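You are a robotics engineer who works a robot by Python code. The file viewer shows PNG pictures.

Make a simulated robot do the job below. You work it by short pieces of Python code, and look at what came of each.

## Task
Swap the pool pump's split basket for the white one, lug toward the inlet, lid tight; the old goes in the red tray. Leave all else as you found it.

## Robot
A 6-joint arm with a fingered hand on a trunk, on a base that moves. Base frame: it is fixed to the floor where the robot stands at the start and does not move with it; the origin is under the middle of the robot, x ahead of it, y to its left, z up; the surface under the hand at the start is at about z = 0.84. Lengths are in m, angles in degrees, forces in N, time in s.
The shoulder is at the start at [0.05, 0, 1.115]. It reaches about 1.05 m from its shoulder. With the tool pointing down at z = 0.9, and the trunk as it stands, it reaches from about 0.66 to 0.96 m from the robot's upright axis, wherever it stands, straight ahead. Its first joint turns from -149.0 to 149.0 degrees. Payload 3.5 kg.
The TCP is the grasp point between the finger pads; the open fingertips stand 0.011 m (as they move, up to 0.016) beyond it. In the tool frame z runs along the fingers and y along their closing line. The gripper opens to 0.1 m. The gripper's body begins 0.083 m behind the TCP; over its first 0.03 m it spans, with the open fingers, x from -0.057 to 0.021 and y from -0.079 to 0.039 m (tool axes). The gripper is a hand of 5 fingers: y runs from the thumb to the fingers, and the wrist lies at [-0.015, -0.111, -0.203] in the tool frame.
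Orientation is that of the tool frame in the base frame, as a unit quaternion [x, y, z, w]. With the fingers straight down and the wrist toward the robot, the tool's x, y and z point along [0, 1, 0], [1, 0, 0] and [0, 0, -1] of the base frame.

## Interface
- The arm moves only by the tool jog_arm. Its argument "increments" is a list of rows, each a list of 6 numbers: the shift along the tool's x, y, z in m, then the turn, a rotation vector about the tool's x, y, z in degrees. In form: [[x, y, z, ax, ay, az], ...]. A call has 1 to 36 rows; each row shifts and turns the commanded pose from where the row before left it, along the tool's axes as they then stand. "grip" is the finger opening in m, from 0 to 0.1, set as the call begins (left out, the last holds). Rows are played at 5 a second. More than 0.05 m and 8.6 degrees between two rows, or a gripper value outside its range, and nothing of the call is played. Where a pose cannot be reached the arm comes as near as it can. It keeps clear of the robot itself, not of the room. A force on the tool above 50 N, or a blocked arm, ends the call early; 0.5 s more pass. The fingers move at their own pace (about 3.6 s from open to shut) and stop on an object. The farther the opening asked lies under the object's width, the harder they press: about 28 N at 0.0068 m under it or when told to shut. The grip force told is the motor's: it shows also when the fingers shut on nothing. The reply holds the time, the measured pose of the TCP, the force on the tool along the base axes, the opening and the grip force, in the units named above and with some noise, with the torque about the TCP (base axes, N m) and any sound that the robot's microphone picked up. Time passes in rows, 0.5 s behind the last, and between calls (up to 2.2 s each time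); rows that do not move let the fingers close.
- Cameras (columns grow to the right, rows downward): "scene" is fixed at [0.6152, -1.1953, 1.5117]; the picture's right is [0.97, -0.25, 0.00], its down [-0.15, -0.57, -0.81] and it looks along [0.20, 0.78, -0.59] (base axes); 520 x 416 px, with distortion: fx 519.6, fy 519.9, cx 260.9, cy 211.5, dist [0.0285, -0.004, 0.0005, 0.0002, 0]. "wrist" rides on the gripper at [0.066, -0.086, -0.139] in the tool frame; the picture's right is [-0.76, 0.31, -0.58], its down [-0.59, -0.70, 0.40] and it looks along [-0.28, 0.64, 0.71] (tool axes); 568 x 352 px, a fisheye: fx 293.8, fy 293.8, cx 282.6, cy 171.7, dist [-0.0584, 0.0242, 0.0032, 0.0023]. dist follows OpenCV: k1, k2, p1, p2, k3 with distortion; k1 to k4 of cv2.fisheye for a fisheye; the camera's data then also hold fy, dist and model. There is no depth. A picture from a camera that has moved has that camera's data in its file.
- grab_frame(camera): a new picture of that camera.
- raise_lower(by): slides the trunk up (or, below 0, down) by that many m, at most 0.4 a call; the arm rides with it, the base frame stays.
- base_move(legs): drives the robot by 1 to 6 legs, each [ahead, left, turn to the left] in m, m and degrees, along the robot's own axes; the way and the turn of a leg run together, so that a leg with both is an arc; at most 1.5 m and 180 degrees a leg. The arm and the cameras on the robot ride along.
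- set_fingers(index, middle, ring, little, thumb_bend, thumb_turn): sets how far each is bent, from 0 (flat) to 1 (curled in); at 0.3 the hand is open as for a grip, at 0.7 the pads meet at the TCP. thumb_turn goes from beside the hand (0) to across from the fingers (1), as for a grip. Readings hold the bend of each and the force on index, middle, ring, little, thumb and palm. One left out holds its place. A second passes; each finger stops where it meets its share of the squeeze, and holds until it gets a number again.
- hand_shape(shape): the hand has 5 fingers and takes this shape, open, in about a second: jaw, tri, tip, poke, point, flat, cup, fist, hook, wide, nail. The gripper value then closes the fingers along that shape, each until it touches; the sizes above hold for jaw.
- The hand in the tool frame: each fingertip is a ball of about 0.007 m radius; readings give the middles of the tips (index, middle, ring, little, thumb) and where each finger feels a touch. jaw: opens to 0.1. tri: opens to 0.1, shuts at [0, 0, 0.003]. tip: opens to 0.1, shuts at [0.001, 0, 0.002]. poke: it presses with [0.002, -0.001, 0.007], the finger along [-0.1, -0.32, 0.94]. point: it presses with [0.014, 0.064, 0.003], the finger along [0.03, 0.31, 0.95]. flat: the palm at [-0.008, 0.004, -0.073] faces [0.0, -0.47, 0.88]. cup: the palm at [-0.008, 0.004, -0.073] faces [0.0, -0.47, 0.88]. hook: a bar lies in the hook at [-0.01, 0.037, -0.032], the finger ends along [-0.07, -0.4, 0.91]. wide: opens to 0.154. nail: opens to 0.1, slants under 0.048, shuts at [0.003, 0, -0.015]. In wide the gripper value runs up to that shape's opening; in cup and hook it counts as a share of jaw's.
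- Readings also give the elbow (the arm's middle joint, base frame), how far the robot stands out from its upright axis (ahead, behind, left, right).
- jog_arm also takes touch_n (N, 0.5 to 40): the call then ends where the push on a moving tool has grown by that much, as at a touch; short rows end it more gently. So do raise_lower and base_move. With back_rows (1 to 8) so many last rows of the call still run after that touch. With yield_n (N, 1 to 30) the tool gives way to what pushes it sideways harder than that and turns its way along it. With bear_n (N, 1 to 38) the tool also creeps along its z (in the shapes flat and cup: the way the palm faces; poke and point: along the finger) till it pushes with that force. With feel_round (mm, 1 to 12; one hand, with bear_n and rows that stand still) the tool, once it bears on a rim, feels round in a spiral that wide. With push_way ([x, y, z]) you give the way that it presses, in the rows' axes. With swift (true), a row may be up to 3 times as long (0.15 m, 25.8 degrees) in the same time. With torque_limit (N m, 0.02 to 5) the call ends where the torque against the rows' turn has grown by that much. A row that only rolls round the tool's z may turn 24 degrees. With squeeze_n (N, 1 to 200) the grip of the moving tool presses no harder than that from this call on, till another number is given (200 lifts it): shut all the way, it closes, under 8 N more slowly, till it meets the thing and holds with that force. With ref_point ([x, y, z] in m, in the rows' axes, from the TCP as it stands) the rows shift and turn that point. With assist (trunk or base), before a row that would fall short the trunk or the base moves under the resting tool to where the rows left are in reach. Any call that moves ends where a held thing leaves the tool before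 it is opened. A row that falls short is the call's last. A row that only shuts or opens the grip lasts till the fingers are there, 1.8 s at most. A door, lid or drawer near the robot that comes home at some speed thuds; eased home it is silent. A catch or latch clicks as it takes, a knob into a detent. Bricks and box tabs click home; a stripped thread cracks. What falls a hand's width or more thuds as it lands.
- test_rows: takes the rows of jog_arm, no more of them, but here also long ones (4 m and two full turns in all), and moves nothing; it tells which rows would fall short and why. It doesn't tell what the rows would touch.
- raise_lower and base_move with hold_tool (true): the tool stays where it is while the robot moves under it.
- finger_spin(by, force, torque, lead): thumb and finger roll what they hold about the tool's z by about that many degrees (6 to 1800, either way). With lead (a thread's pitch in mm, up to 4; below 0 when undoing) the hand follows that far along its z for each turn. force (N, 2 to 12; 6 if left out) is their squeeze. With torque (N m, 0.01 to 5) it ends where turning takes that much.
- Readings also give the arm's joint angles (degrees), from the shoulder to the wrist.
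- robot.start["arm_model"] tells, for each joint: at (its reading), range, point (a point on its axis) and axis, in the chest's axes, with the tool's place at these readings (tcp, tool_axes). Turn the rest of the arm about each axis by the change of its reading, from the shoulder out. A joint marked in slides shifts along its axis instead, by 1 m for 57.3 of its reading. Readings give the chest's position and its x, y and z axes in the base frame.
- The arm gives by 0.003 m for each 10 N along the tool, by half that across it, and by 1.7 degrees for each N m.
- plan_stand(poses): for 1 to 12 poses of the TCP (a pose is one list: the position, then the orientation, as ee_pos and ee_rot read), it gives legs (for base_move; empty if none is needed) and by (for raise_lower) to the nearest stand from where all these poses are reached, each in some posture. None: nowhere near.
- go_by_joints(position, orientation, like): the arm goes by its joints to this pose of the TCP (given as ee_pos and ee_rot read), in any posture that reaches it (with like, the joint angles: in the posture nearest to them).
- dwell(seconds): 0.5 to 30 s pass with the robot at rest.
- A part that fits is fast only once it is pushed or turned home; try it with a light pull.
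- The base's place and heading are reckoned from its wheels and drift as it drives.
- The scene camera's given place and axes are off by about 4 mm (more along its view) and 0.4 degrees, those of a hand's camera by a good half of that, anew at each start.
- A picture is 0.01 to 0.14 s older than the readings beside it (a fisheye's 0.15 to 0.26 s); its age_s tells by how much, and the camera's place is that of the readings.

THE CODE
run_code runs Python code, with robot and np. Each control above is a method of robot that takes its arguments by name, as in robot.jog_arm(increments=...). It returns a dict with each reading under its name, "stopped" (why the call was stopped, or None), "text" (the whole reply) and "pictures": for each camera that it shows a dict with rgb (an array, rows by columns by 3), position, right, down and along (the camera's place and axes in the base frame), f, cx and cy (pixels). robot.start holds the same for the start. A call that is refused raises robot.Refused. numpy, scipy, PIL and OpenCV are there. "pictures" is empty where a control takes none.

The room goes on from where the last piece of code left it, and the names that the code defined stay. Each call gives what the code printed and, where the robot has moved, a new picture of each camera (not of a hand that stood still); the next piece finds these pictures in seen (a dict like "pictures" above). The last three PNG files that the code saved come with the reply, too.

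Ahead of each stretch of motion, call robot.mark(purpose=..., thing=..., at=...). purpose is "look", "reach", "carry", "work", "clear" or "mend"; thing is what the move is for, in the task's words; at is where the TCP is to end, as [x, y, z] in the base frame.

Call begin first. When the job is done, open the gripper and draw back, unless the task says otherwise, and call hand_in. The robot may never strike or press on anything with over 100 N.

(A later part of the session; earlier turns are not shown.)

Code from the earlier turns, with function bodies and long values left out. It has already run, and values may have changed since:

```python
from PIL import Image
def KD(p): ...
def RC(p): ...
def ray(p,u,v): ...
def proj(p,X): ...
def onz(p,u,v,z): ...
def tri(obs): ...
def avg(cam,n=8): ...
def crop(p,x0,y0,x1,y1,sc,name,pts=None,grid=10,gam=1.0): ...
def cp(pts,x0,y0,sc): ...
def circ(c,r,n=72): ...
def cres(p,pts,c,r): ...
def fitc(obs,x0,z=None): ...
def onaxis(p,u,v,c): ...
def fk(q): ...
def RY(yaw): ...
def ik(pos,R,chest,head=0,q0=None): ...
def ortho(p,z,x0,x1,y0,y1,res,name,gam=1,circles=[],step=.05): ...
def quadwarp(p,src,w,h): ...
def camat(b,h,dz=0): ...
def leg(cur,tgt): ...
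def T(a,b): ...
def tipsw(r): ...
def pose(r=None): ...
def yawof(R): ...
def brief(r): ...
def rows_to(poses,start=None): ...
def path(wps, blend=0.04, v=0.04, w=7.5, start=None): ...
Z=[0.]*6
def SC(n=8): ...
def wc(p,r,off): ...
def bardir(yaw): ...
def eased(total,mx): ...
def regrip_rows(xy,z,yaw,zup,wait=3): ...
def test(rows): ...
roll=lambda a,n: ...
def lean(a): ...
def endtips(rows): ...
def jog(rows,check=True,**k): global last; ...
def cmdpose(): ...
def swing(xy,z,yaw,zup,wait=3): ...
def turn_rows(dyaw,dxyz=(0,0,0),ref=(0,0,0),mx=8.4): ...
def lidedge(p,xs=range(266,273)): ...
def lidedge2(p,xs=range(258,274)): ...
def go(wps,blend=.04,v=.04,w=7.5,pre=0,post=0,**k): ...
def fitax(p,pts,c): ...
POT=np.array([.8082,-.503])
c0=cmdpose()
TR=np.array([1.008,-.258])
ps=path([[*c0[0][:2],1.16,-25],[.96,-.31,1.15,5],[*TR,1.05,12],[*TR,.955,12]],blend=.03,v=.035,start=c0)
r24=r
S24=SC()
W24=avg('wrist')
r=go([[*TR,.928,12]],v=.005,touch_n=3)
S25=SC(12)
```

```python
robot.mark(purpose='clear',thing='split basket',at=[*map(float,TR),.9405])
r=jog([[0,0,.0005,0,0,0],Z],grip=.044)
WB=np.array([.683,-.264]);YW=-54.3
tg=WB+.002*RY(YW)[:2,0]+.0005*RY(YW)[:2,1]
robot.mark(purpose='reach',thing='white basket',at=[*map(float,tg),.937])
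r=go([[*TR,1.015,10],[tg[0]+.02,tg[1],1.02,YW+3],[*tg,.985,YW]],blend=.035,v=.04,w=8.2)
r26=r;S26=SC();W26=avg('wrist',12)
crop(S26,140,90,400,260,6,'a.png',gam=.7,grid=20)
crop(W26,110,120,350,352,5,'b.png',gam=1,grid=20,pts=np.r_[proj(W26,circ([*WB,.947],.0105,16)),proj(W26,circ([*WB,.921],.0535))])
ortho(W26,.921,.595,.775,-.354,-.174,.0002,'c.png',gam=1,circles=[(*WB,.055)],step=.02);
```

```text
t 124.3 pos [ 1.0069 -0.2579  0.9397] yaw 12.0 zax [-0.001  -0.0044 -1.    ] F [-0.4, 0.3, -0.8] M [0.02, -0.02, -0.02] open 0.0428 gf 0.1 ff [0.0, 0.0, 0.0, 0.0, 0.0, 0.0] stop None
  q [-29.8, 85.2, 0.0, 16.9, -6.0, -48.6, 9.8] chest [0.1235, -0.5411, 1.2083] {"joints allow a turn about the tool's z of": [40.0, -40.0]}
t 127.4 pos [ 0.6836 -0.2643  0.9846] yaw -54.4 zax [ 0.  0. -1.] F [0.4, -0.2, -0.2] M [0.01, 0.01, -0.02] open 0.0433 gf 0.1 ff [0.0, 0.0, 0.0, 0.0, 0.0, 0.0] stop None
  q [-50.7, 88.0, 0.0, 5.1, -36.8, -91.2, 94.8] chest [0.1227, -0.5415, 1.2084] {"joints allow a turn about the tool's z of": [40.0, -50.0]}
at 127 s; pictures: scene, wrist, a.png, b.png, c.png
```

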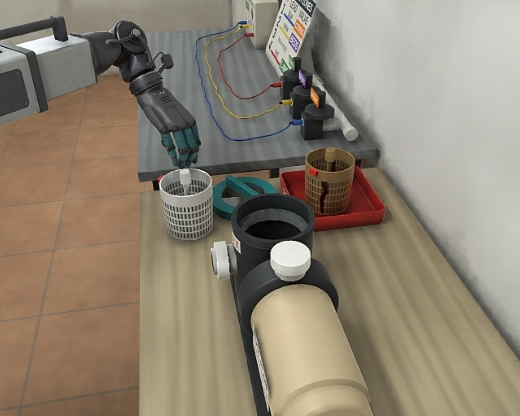

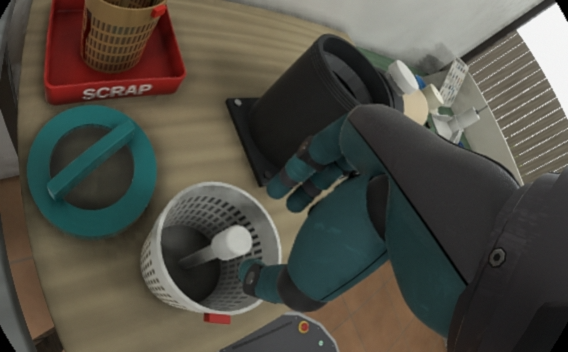

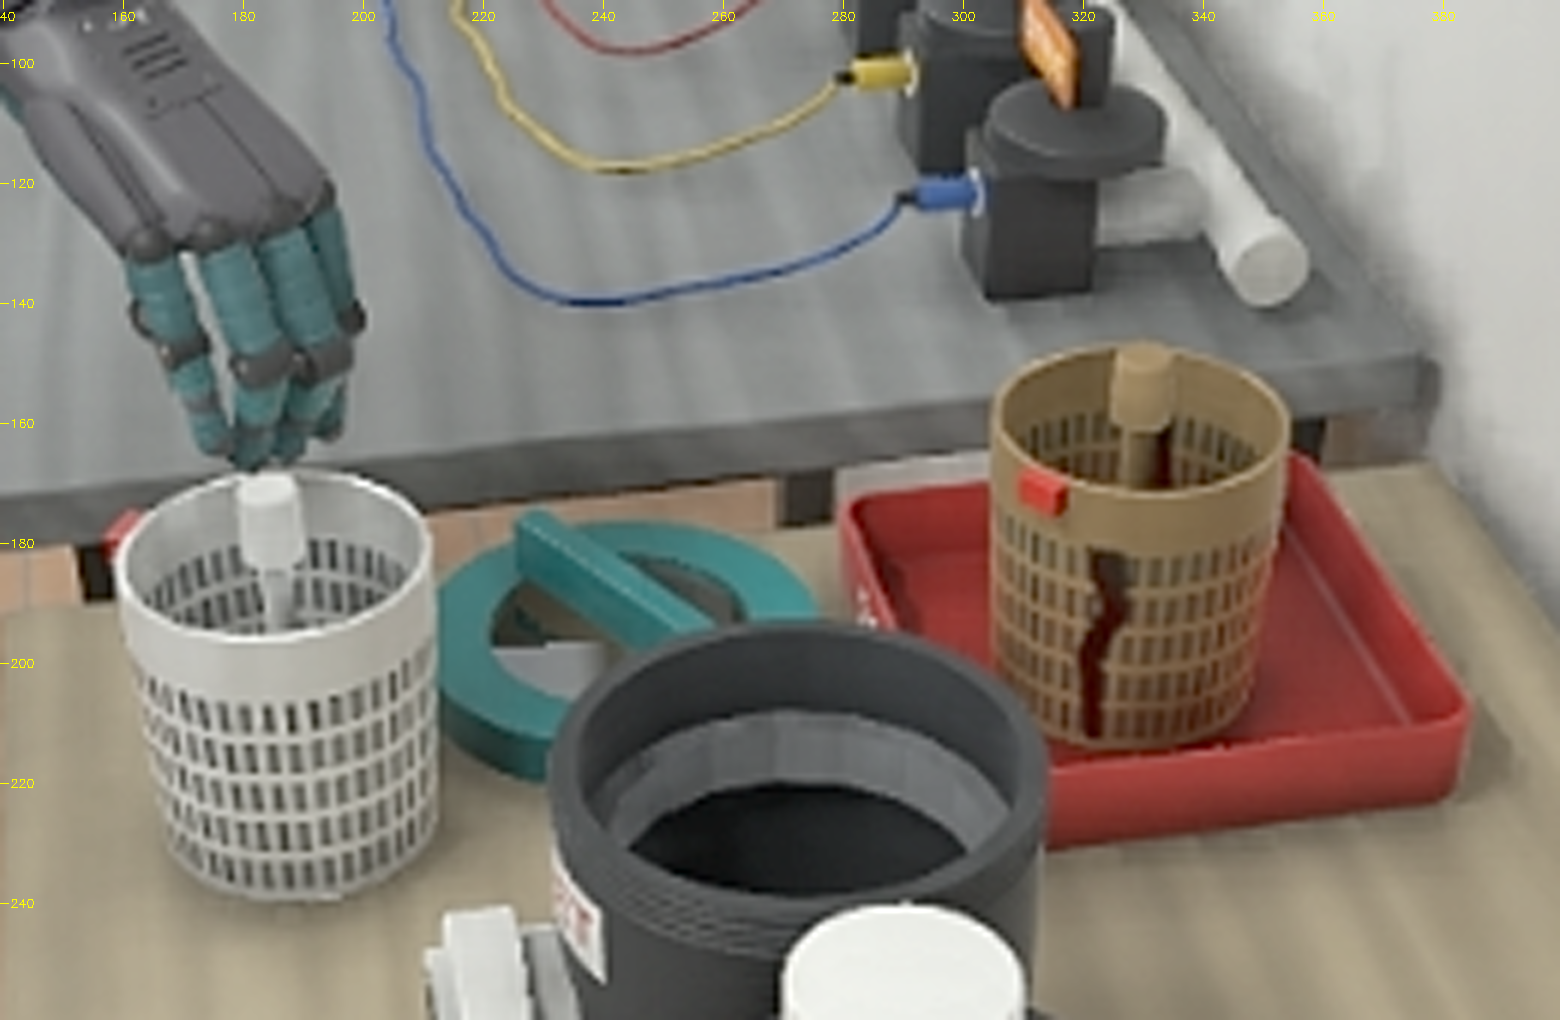

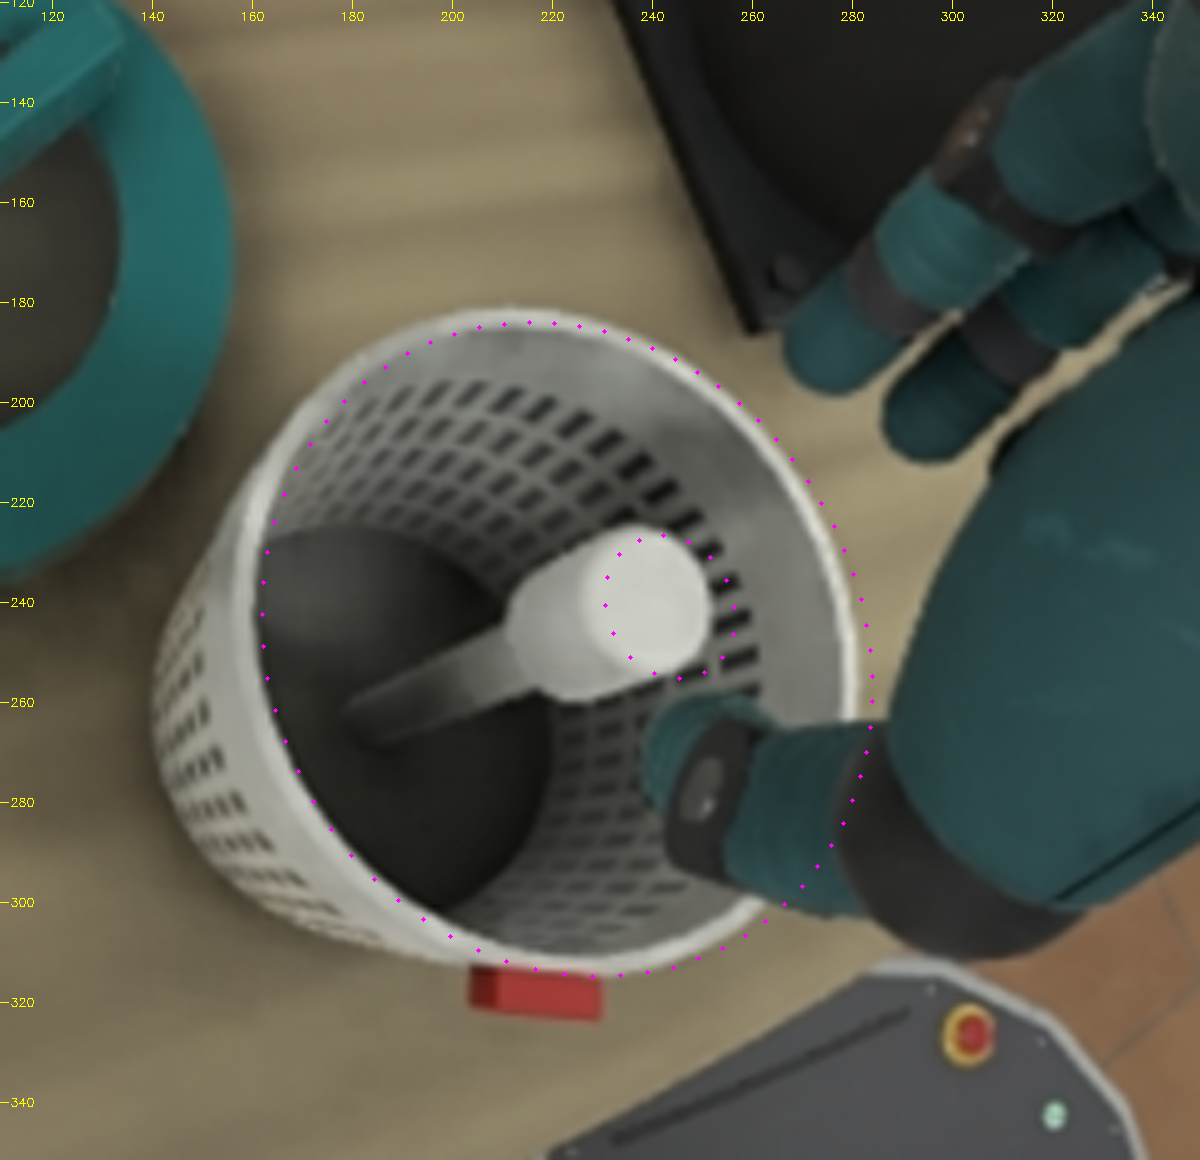

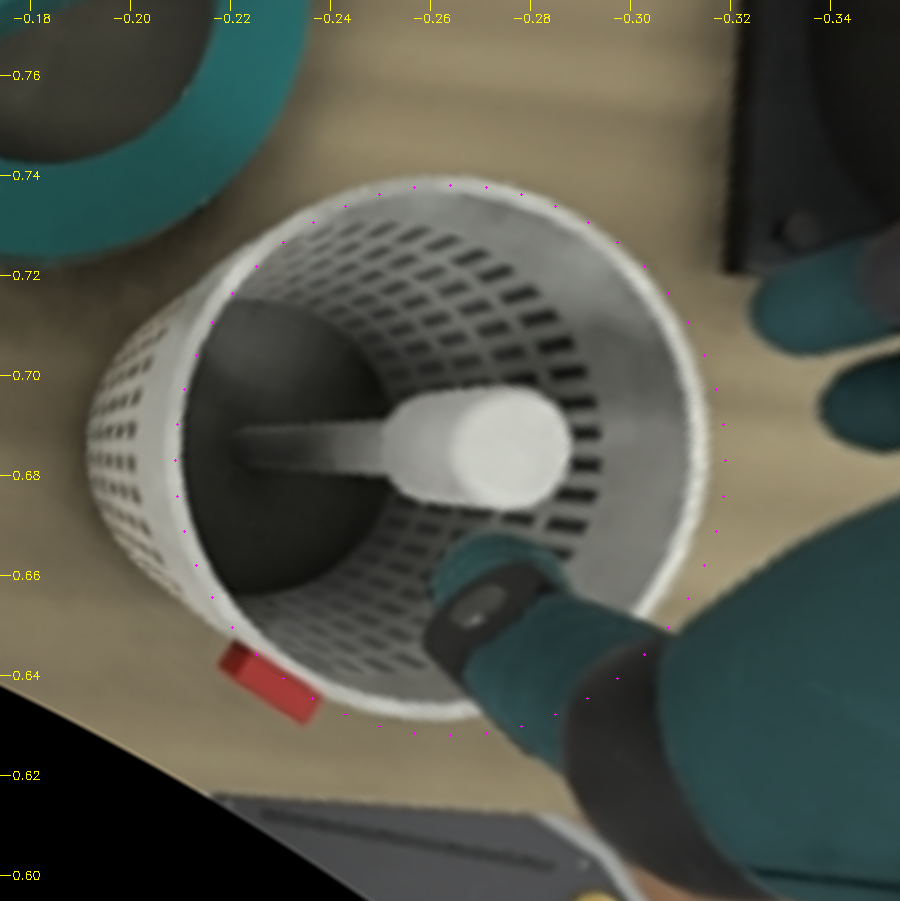

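```python
WB=np.array([.6854,-.2614]);YW=-55
tg=WB+.0022*RY(YW)[:2,0]+.0005*RY(YW)[:2,1]+np.array([.0006,.0004])
r=go([[*tg,.937,YW]],v=.012,grip=.038)
assert r['stopped'] is None
r=jog([Z]*3,grip=0.0,squeeze_n=18);print(r['fingertips'])
r27=r;S27=SC();W27=avg('wrist')
crop(S27,140,130,260,250,9,'a.png',gam=.8)
crop(W27,110,100,370,352,5,'b.png',gam=.9,grid=20)
```

```text
t 129.1 pos [ 0.688  -0.2607  0.9366] yaw -54.8 zax [ 0.0044 -0.0007 -1.    ] F [-0.2, -0.3, -0.3] M [0.02, 0.04, -0.02] open 0.0396 gf 0.2 ff [0.1, 0.0, 0.0, 0.0, 0.0, 0.1] stop None
  q [-50.8, 83.2, 0.0, 5.7, -37.0, -87.6, 98.2] chest [0.1227, -0.5415, 1.2083] {"joints allow a turn about the tool's z of": [50.0, -220.0]}
t 131.8 pos [ 0.688  -0.2608  0.9366] yaw -54.8 zax [ 0.0044 -0.0007 -1.    ] F [1.0, -0.4, -0.1] M [-0.04, 0.02, 0.01] open 0.0153 gf 14.1 ff [6.5, 5.2, 0.0, 0.0, 9.7, 0.0] stop None
  q [-50.8, 83.2, 0.0, 5.7, -37.0, -87.6, 98.2] chest [0.1227, -0.5415, 1.2083] {'mean force': [0.08, -0.15, 0.06], 'touch': [[0.0035, 0.012, 0.0026], [-0.0096, 0.0122, 0.0033], None, None, [-0.0016, -0.0081, 0.0027]], "joints allow a turn about the tool's z of": [50.0, -220.0]}
[[0.005, 0.0141, 0.0031], [-0.0109, 0.0155, 0.0042], [-0.0277, 0.011, 0.0002], [-0.0416, 0.0127, -0.0113], [0.0, -0.013, 0.0019]]
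at 132 s; pictures: scene, wrist, a.png, b.png
```

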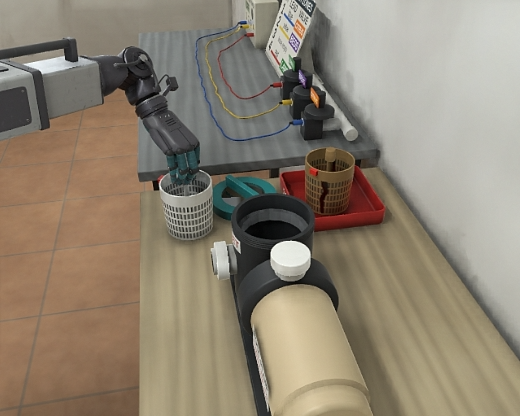

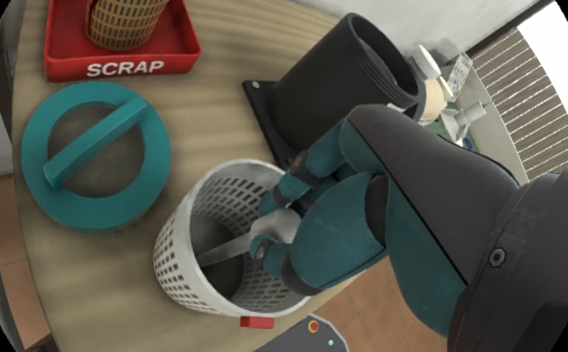

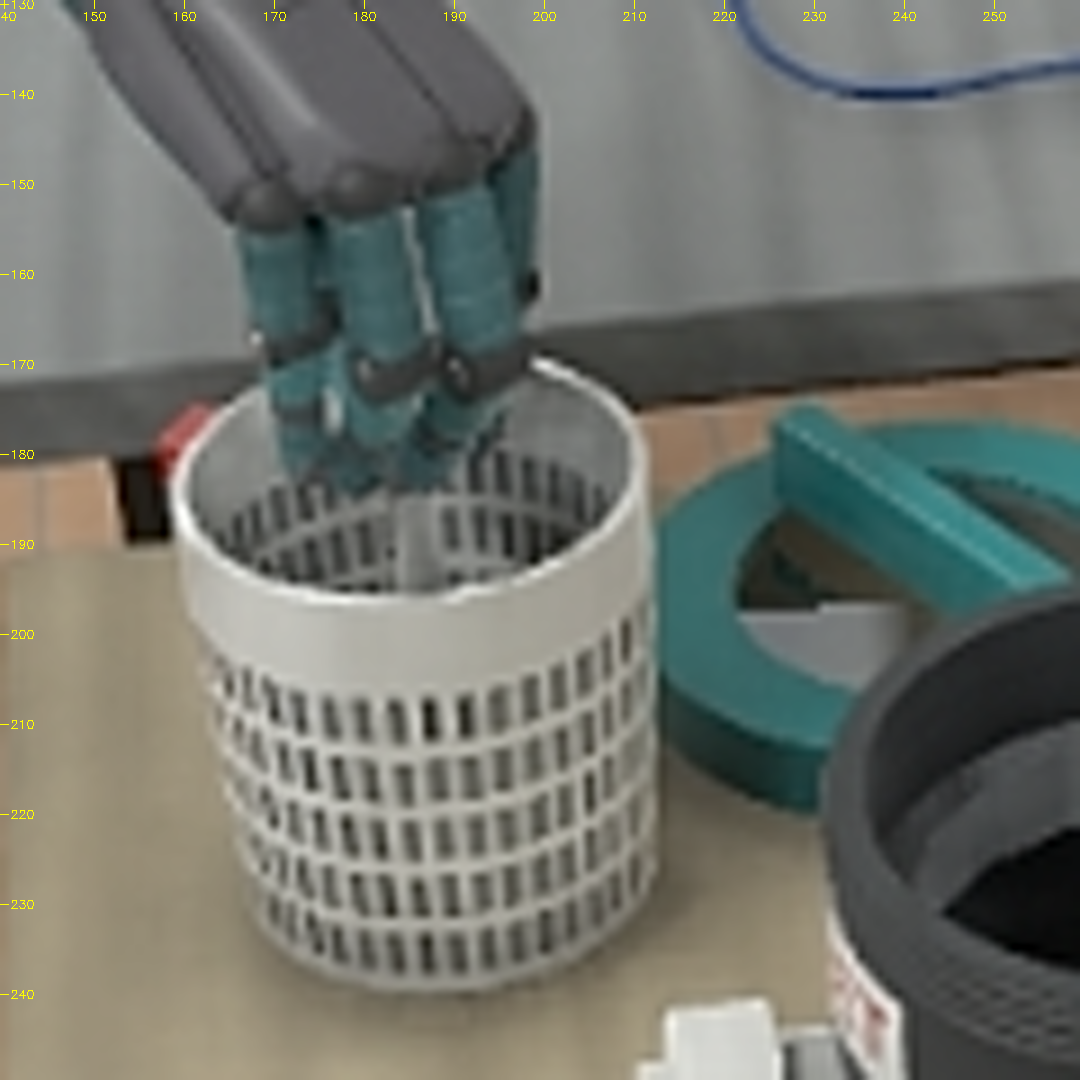

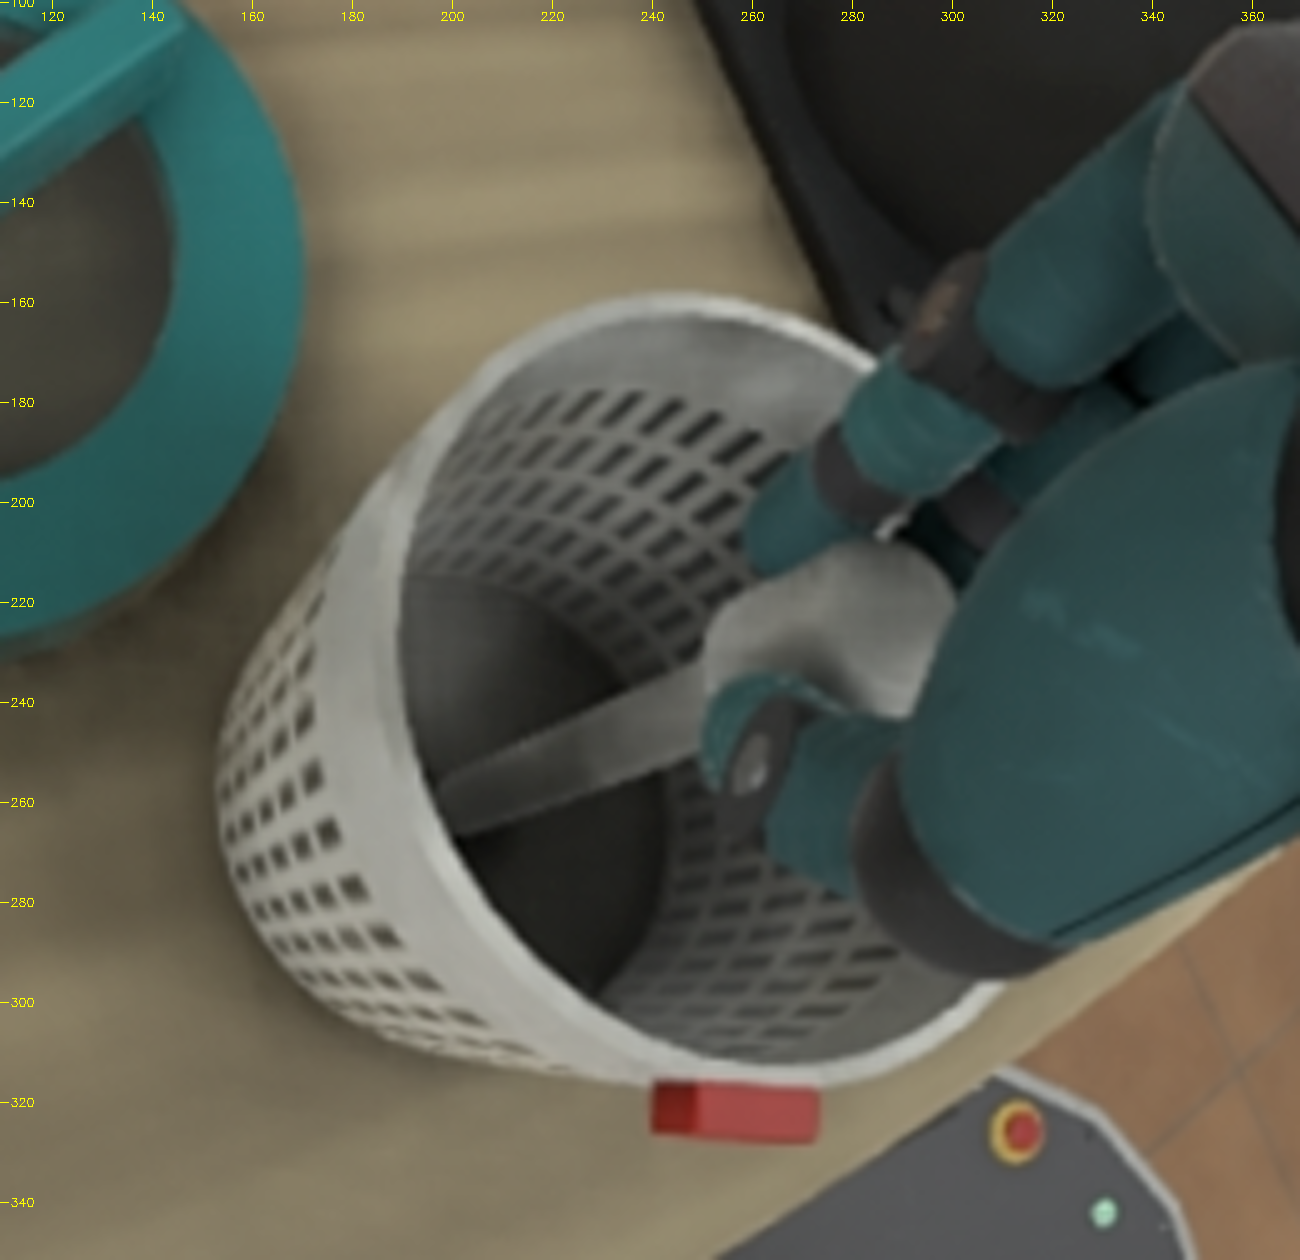

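```python
def inhand(p,r,pts,zt,rad=None):
    # circle fitted in the tool frame
    P,R=pose(r);q=dict(p);F=np.diag([1,-1,-1.])
    q['position']=F@R.T@(p['position']-P)
    for k in('right','down','along'): q[k]=F@R.T@p[k]
    x,s=fitc([(q,pts)],[0,0,-zt,.05],-zt);return np.array([x[0],-x[1],x[3]]),s,q
rimO=cp([(665,298),(780,322),(860,378),(540,322),(440,405),(385,520),(368,640),(385,780),(440,900),(530,1000),(630,1062),(760,1083),(880,1062),(960,1012)],110,100,5)
rimN=cp([(685,303),(790,325),(860,368),(560,328),(460,408),(405,520),(386,640),(400,770),(455,890),(545,990),(645,1052),(780,1075),(900,1053),(980,1003)],110,100,5)
for p,rr,pts,l in((W24,r24,rimO,(735,1122)),(W27,r27,rimN,(758,1112))):
    c,s,q=inhand(p,rr,pts,.016);L=onz(q,*cp([l],110,100,5)[0],-.016)*[1,-1,1];d=L[:2]-c[:2];print(c,s,np.degrees(np.arctan2(d[0],d[1]))%360)
c0=cmdpose()
tg=POT+.0032*RY(-25)[:2,0]-.0005*RY(-25)[:2,1]
robot.mark(purpose='carry',thing='white basket',at=[*map(float,tg),.966])
r=go([[*c0[0][:2],1.13,-48],[tg[0]-.01,tg[1]+.02,1.16,-26],[*tg,1.122,-25]],blend=.06,v=.034)
r28=r;S28=SC();W28=avg('wrist')
crop(S28,200,100,350,260,8,'a.png',gam=.8,pts=np.r_[proj(S28,circ([*POT,.987],.047)),proj(S28,circ([*POT,1.106],.0535))])
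crop(W28,110,100,370,352,5,'b.png',gam=.7,grid=20)
```

```text
[-0.0015 -0.0021  0.0522] 0.6675269839635545 199.78044437013364
[-0.0008 -0.0004  0.0522] 0.4546395371351445 200.76677750755667
t 133.0 pos [ 0.6863 -0.2607  1.0363] yaw -51.3 zax [-0.0012 -0.0026 -1.    ] F [-0.2, 0.1, -0.3] M [0.01, 0.01, 0.02] open 0.0029 gf 0.2 ff [0.1, 0.0, 0.0, 0.0, 0.0, 0.1] stop stopped in row 5: the held thing left the tool; the commanded pose is now the measured one
  q [-50.8, 93.2, 0.0, 5.1, -37.1, -93.6, 89.4] chest [0.1226, -0.5415, 1.2083] {"joints allow a turn about the tool's z of": [40.0, -60.0], 'stopped in row 5': 'the held thing left the tool; the commanded pose is now the measured one'}
at 133 s; pictures: scene, wrist, a.png, b.png
```

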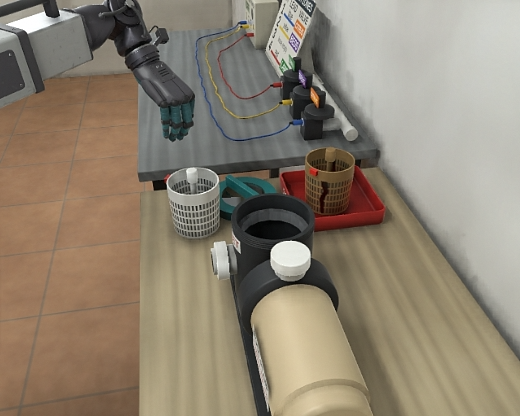

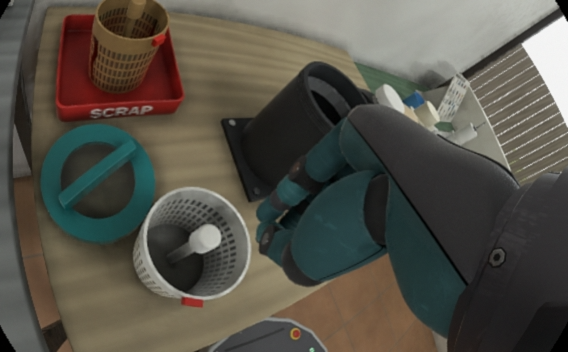

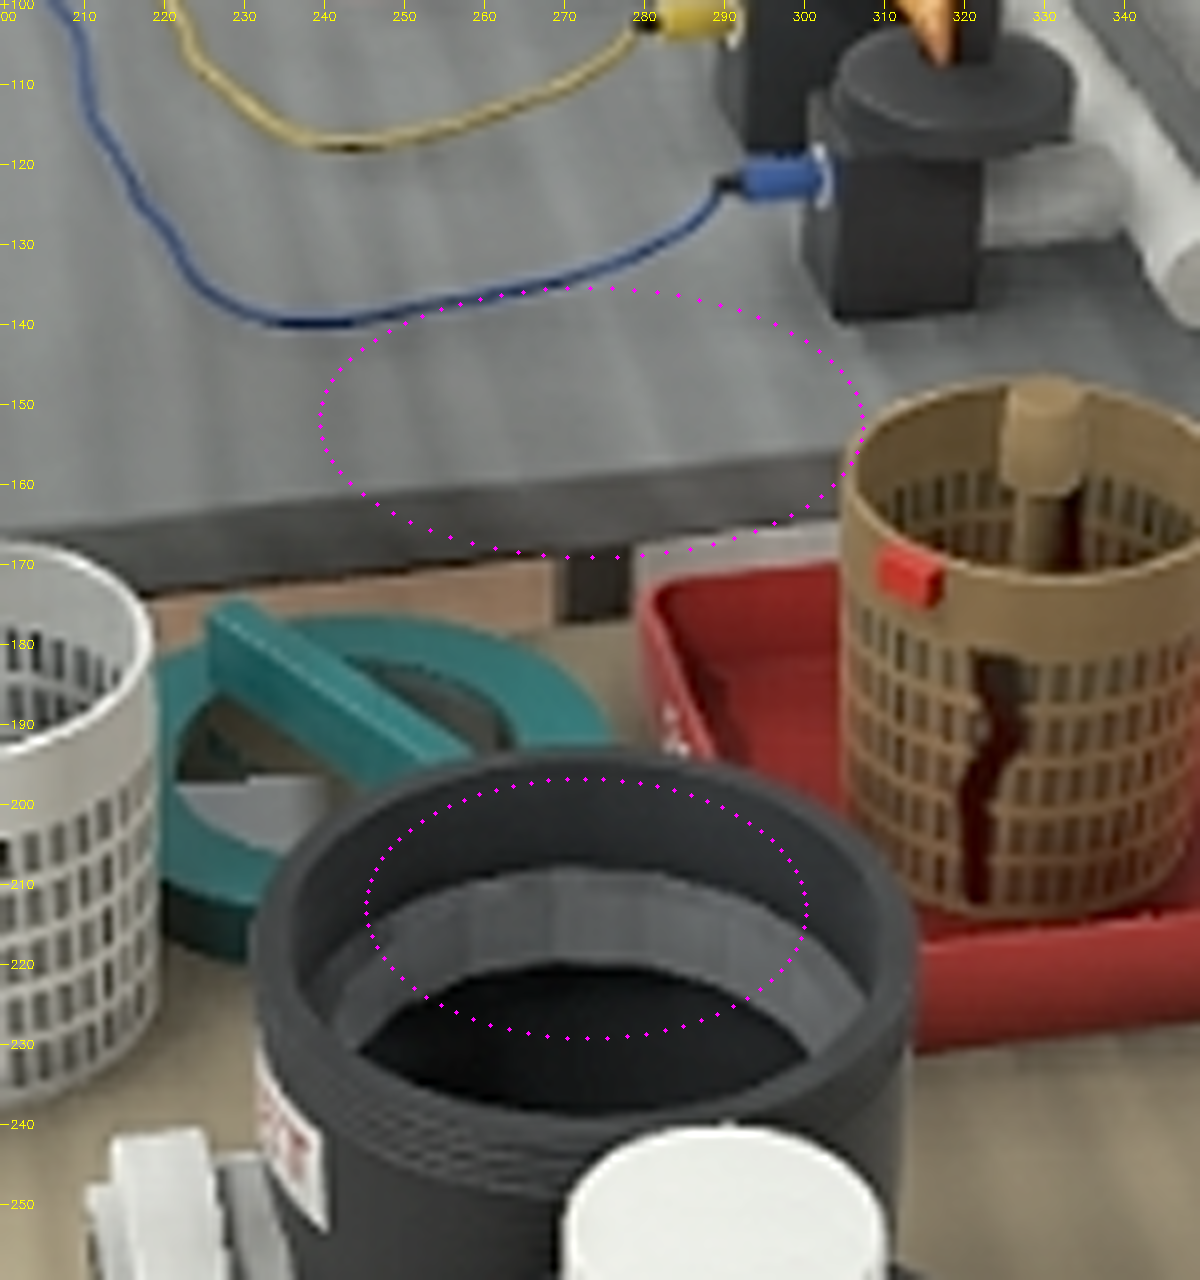

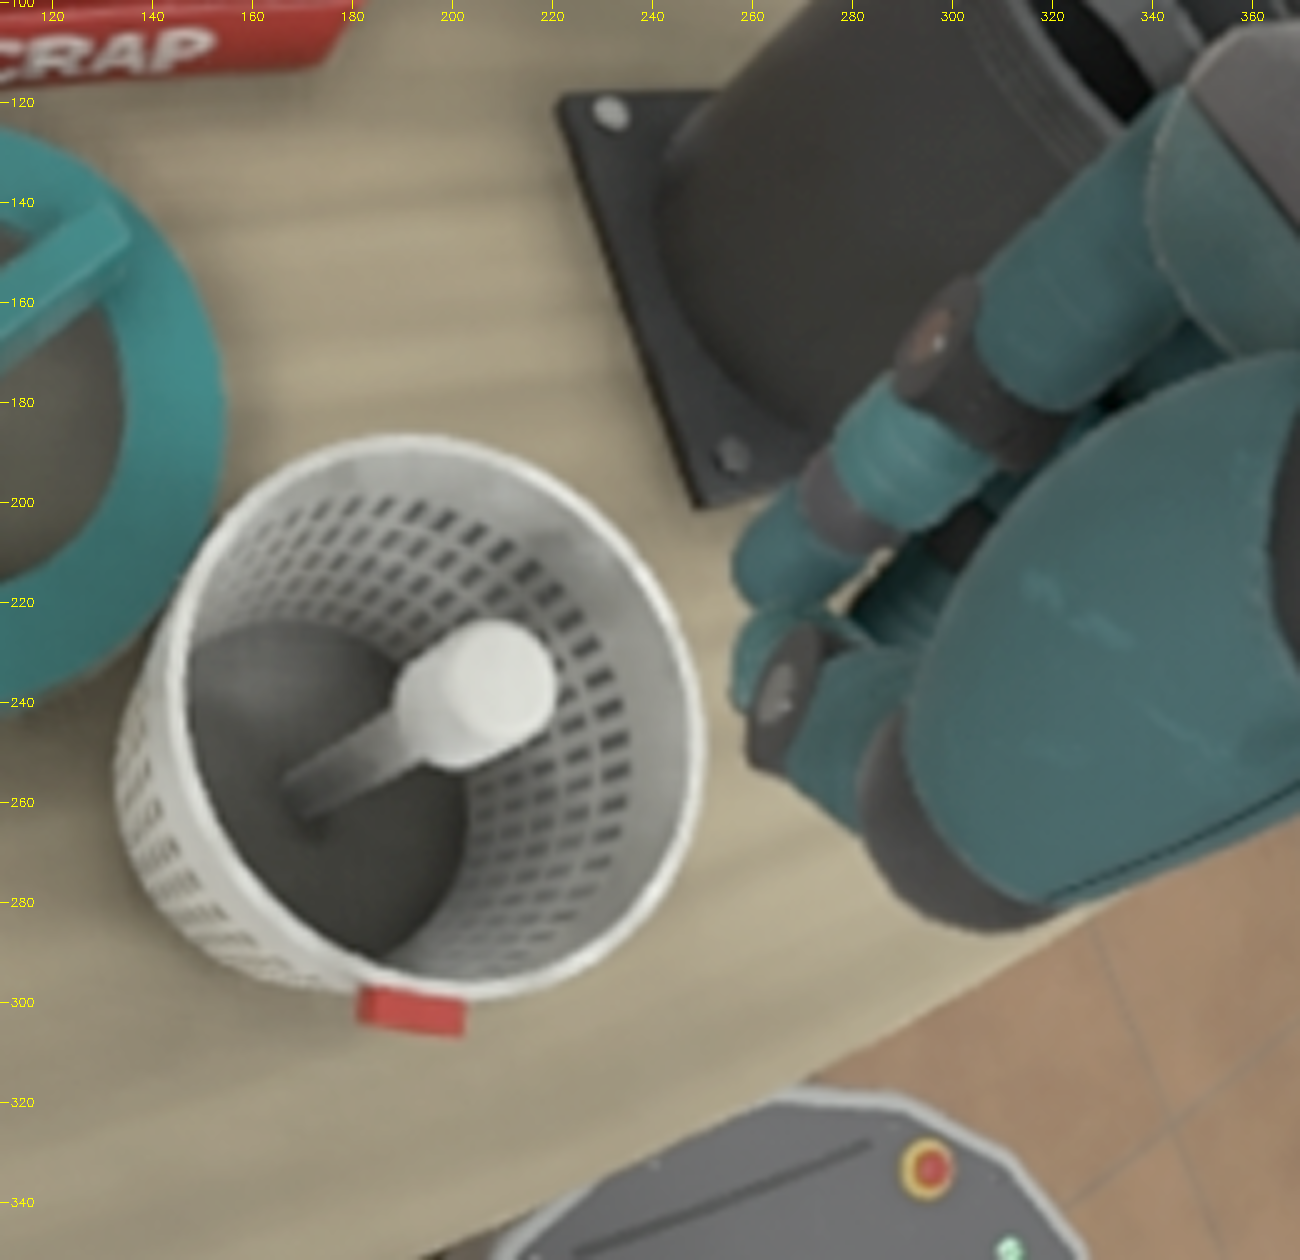

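```python
print(r28['text']);print(r27['text'])
rim28=cp([(410,441),(530,475),(630,565),(690,680),(693,800),(640,915),(560,975),(460,992),(360,965),(270,895),(205,800),(177,670),(205,550),(290,468)],110,100,5)
x=fitc([(W28,rim28)],[.7,-.26,.92,.05],.920);print(x)
l=onz(W28,*cp([(420,1013)],110,100,5)[0],.920)[:2]-x[0][:2];print(np.degrees(np.arctan2(l[1],l[0])))
crop(S28,140,100,290,250,8,'a.png',gam=.8,pts=proj(S28,circ([*x[0][:2],.92],.053)))
d=np.abs(S28['rgb'].astype(int)-S26['rgb']).astype(np.uint8);Image.fromarray(np.clip(d*3.,0,255).astype(np.uint8)).resize((1040,832)).save('b.png')
```

```text
t: 133.0
ee_pos: [0.6863, -0.2607, 1.0363]
ee_rot: [0.943, 0.331, -0.001, 0.001]
ft_force: [-0.2, 0.1, -0.3]
moment: [0.01, 0.01, 0.02]
opening: 0.0029
grasp_force: 0.2
shape: jaw
bend: [0.71, 0.69, 0.71, 0.72, 0.7, 1.0]
finger forces: [0.1, 0.0, 0.0, 0.0, 0.0, 0.1]
fingertips: [[0.0059, 0.0051, 0.0026], [-0.0105, 0.0094, 0.003], [-0.0275, 0.0042, 0.0003], [-0.0415, 0.0054, -0.0126], [0.0006, -0.0063, 0.003]]
joint angles: [-50.8, 93.2, 0.0, 5.1, -37.1, -93.6, 89.4]
elbow: [0.5281, -0.2512, 1.2338]
joints allow a turn about the tool's z of: [40.0, -60.0]
trunk travel left (down, up): [-0.703, 0.007]
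robot x, y, heading: [0.1223, -0.5434, -10.3]
stands out: [0.544, 0.351, 0.517, 0.31]
chest position: [0.1226, -0.5415, 1.2083]
chest axes: [[0.9833, -0.1819, 0.0011], [0.1819, 0.9833, -0.0016], [-0.0008, 0.0018, 1.0]]
stopped in row 5: the held thing left the tool; the commanded pose is now the measured one
t: 131.8
ee_pos: [0.688, -0.2608, 0.9366]
ee_rot: [0.953, 0.302, 0.002, 0.001]
ft_force: [1.0, -0.4, -0.1]
mean force: [0.08, -0.15, 0.06]
moment: [-0.04, 0.02, 0.01]
opening: 0.0153
grasp_force: 14.1
shape: jaw
bend: [0.65, 0.62, 0.68, 0.67, 0.65, 1.0]
finger forces: [6.5, 5.2, 0.0, 0.0, 9.7, 0.0]
fingertips: [[0.005, 0.0141, 0.0031], [-0.0109, 0.0155, 0.0042], [-0.0277, 0.011, 0.0002], [-0.0416, 0.0127, -0.0113], [0.0, -0.013, 0.0019]]
touch: [[0.0035, 0.012, 0.0026], [-0.0096, 0.0122, 0.0033], -, -, [-0.0016, -0.0081, 0.0027]]
joint angles: [-50.8, 83.2, 0.0, 5.7, -37.0, -87.6, 98.2]
elbow: [0.5355, -0.2445, 1.1524]
joints allow a turn about the tool's z of: [50.0, -220.0]
trunk travel left (down, up): [-0.703, 0.007]
robot x, y, heading: [0.1223, -0.5434, -10.3]
stands out: [0.545, 0.351, 0.519, 0.31]
chest position: [0.1227, -0.5415, 1.2083]
chest axes: [[0.9833, -0.1819, 0.001], [0.182, 0.9833, -0.0016], [-0.0007, 0.0018, 1.0]]
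(array([ 0.7034, -0.2628,  0.9292,  0.0535]), np.float64(0.8649661281509469))
149.00415454768535
at 133 s; pictures: a.png, b.png
```

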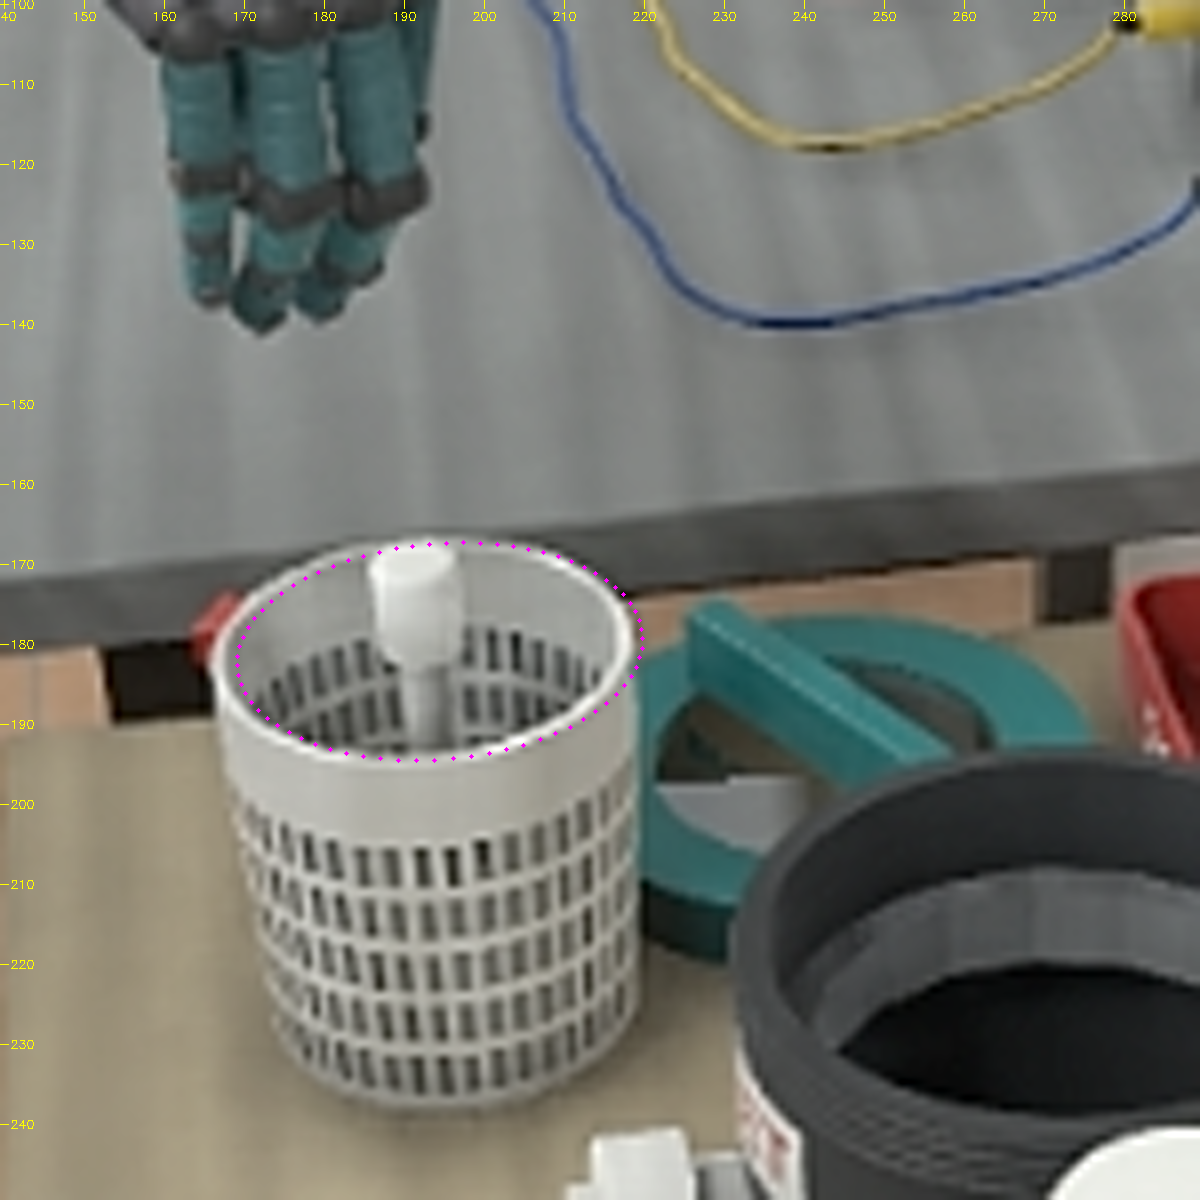

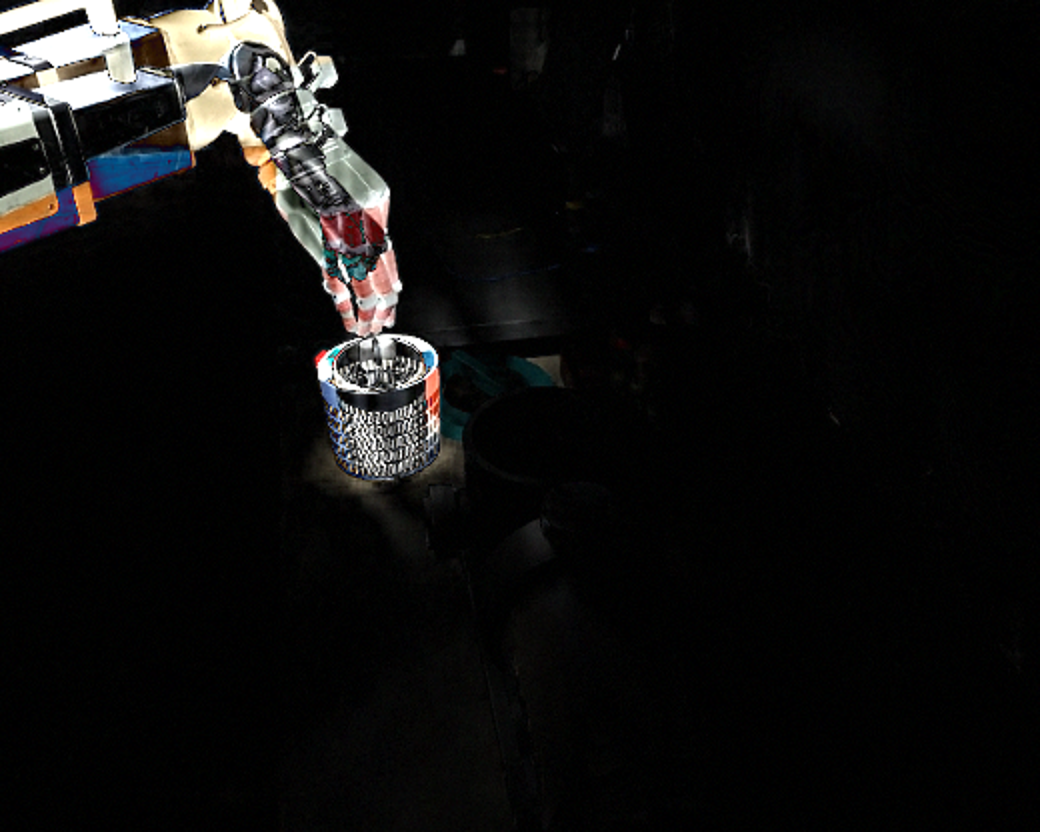

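```python
WB=np.array([.702,-.261]);YW=-52
robot.mark(purpose='mend',thing='white basket',at=[*map(float,WB),.933])
last=robot.hand_shape(shape='tri');print(last['fingertips'],last['bend'])
r=go([[*WB,.975,YW]],v=.008,grip=.04);print(r['fingertips'])
r29=r;S29=SC();W29=avg('wrist')
ortho(W29,.920,.61,.79,-.35,-.17,.0002,'c.png',gam=1,circles=[(*WB,.055)],step=.02);
crop(S29,140,100,290,250,8,'a.png',gam=.8,pts=proj(S29,tipsw(r)))
```

```text
[[0.0078, 0.0502, 0.0017], [-0.0094, 0.0546, 0.0039], [-0.0233, -0.017, -0.0394], [-0.0335, -0.0161, -0.0441], [0.0004, -0.0544, 0.0039]] [0.34, 0.32, 0.94, 0.93, 0.3, 1.0]
t 136.4 pos [ 0.7023 -0.2612  0.9765] yaw -51.8 zax [ 0.0013 -0.0038 -1.    ] F [0.6, -1.4, 0.1] M [0.0, -0.01, -0.01] open 0.0393 gf 0.0 ff [0.0, 0.0, 0.0, 0.0, 0.0, 0.1] stop None
  q [-49.8, 87.1, 0.0, 5.8, -37.1, -88.4, 92.6] chest [0.1227, -0.5415, 1.2083] {"joints allow a turn about the tool's z of": [50.0, -210.0]}
[[0.0086, 0.0267, 0.0041], [-0.0087, 0.0267, 0.004], [-0.0228, -0.0169, -0.0413], [-0.0337, -0.0165, -0.0473], [0.0001, -0.0285, 0.0019]]
at 136 s; pictures: scene, wrist, c.png, a.png
```

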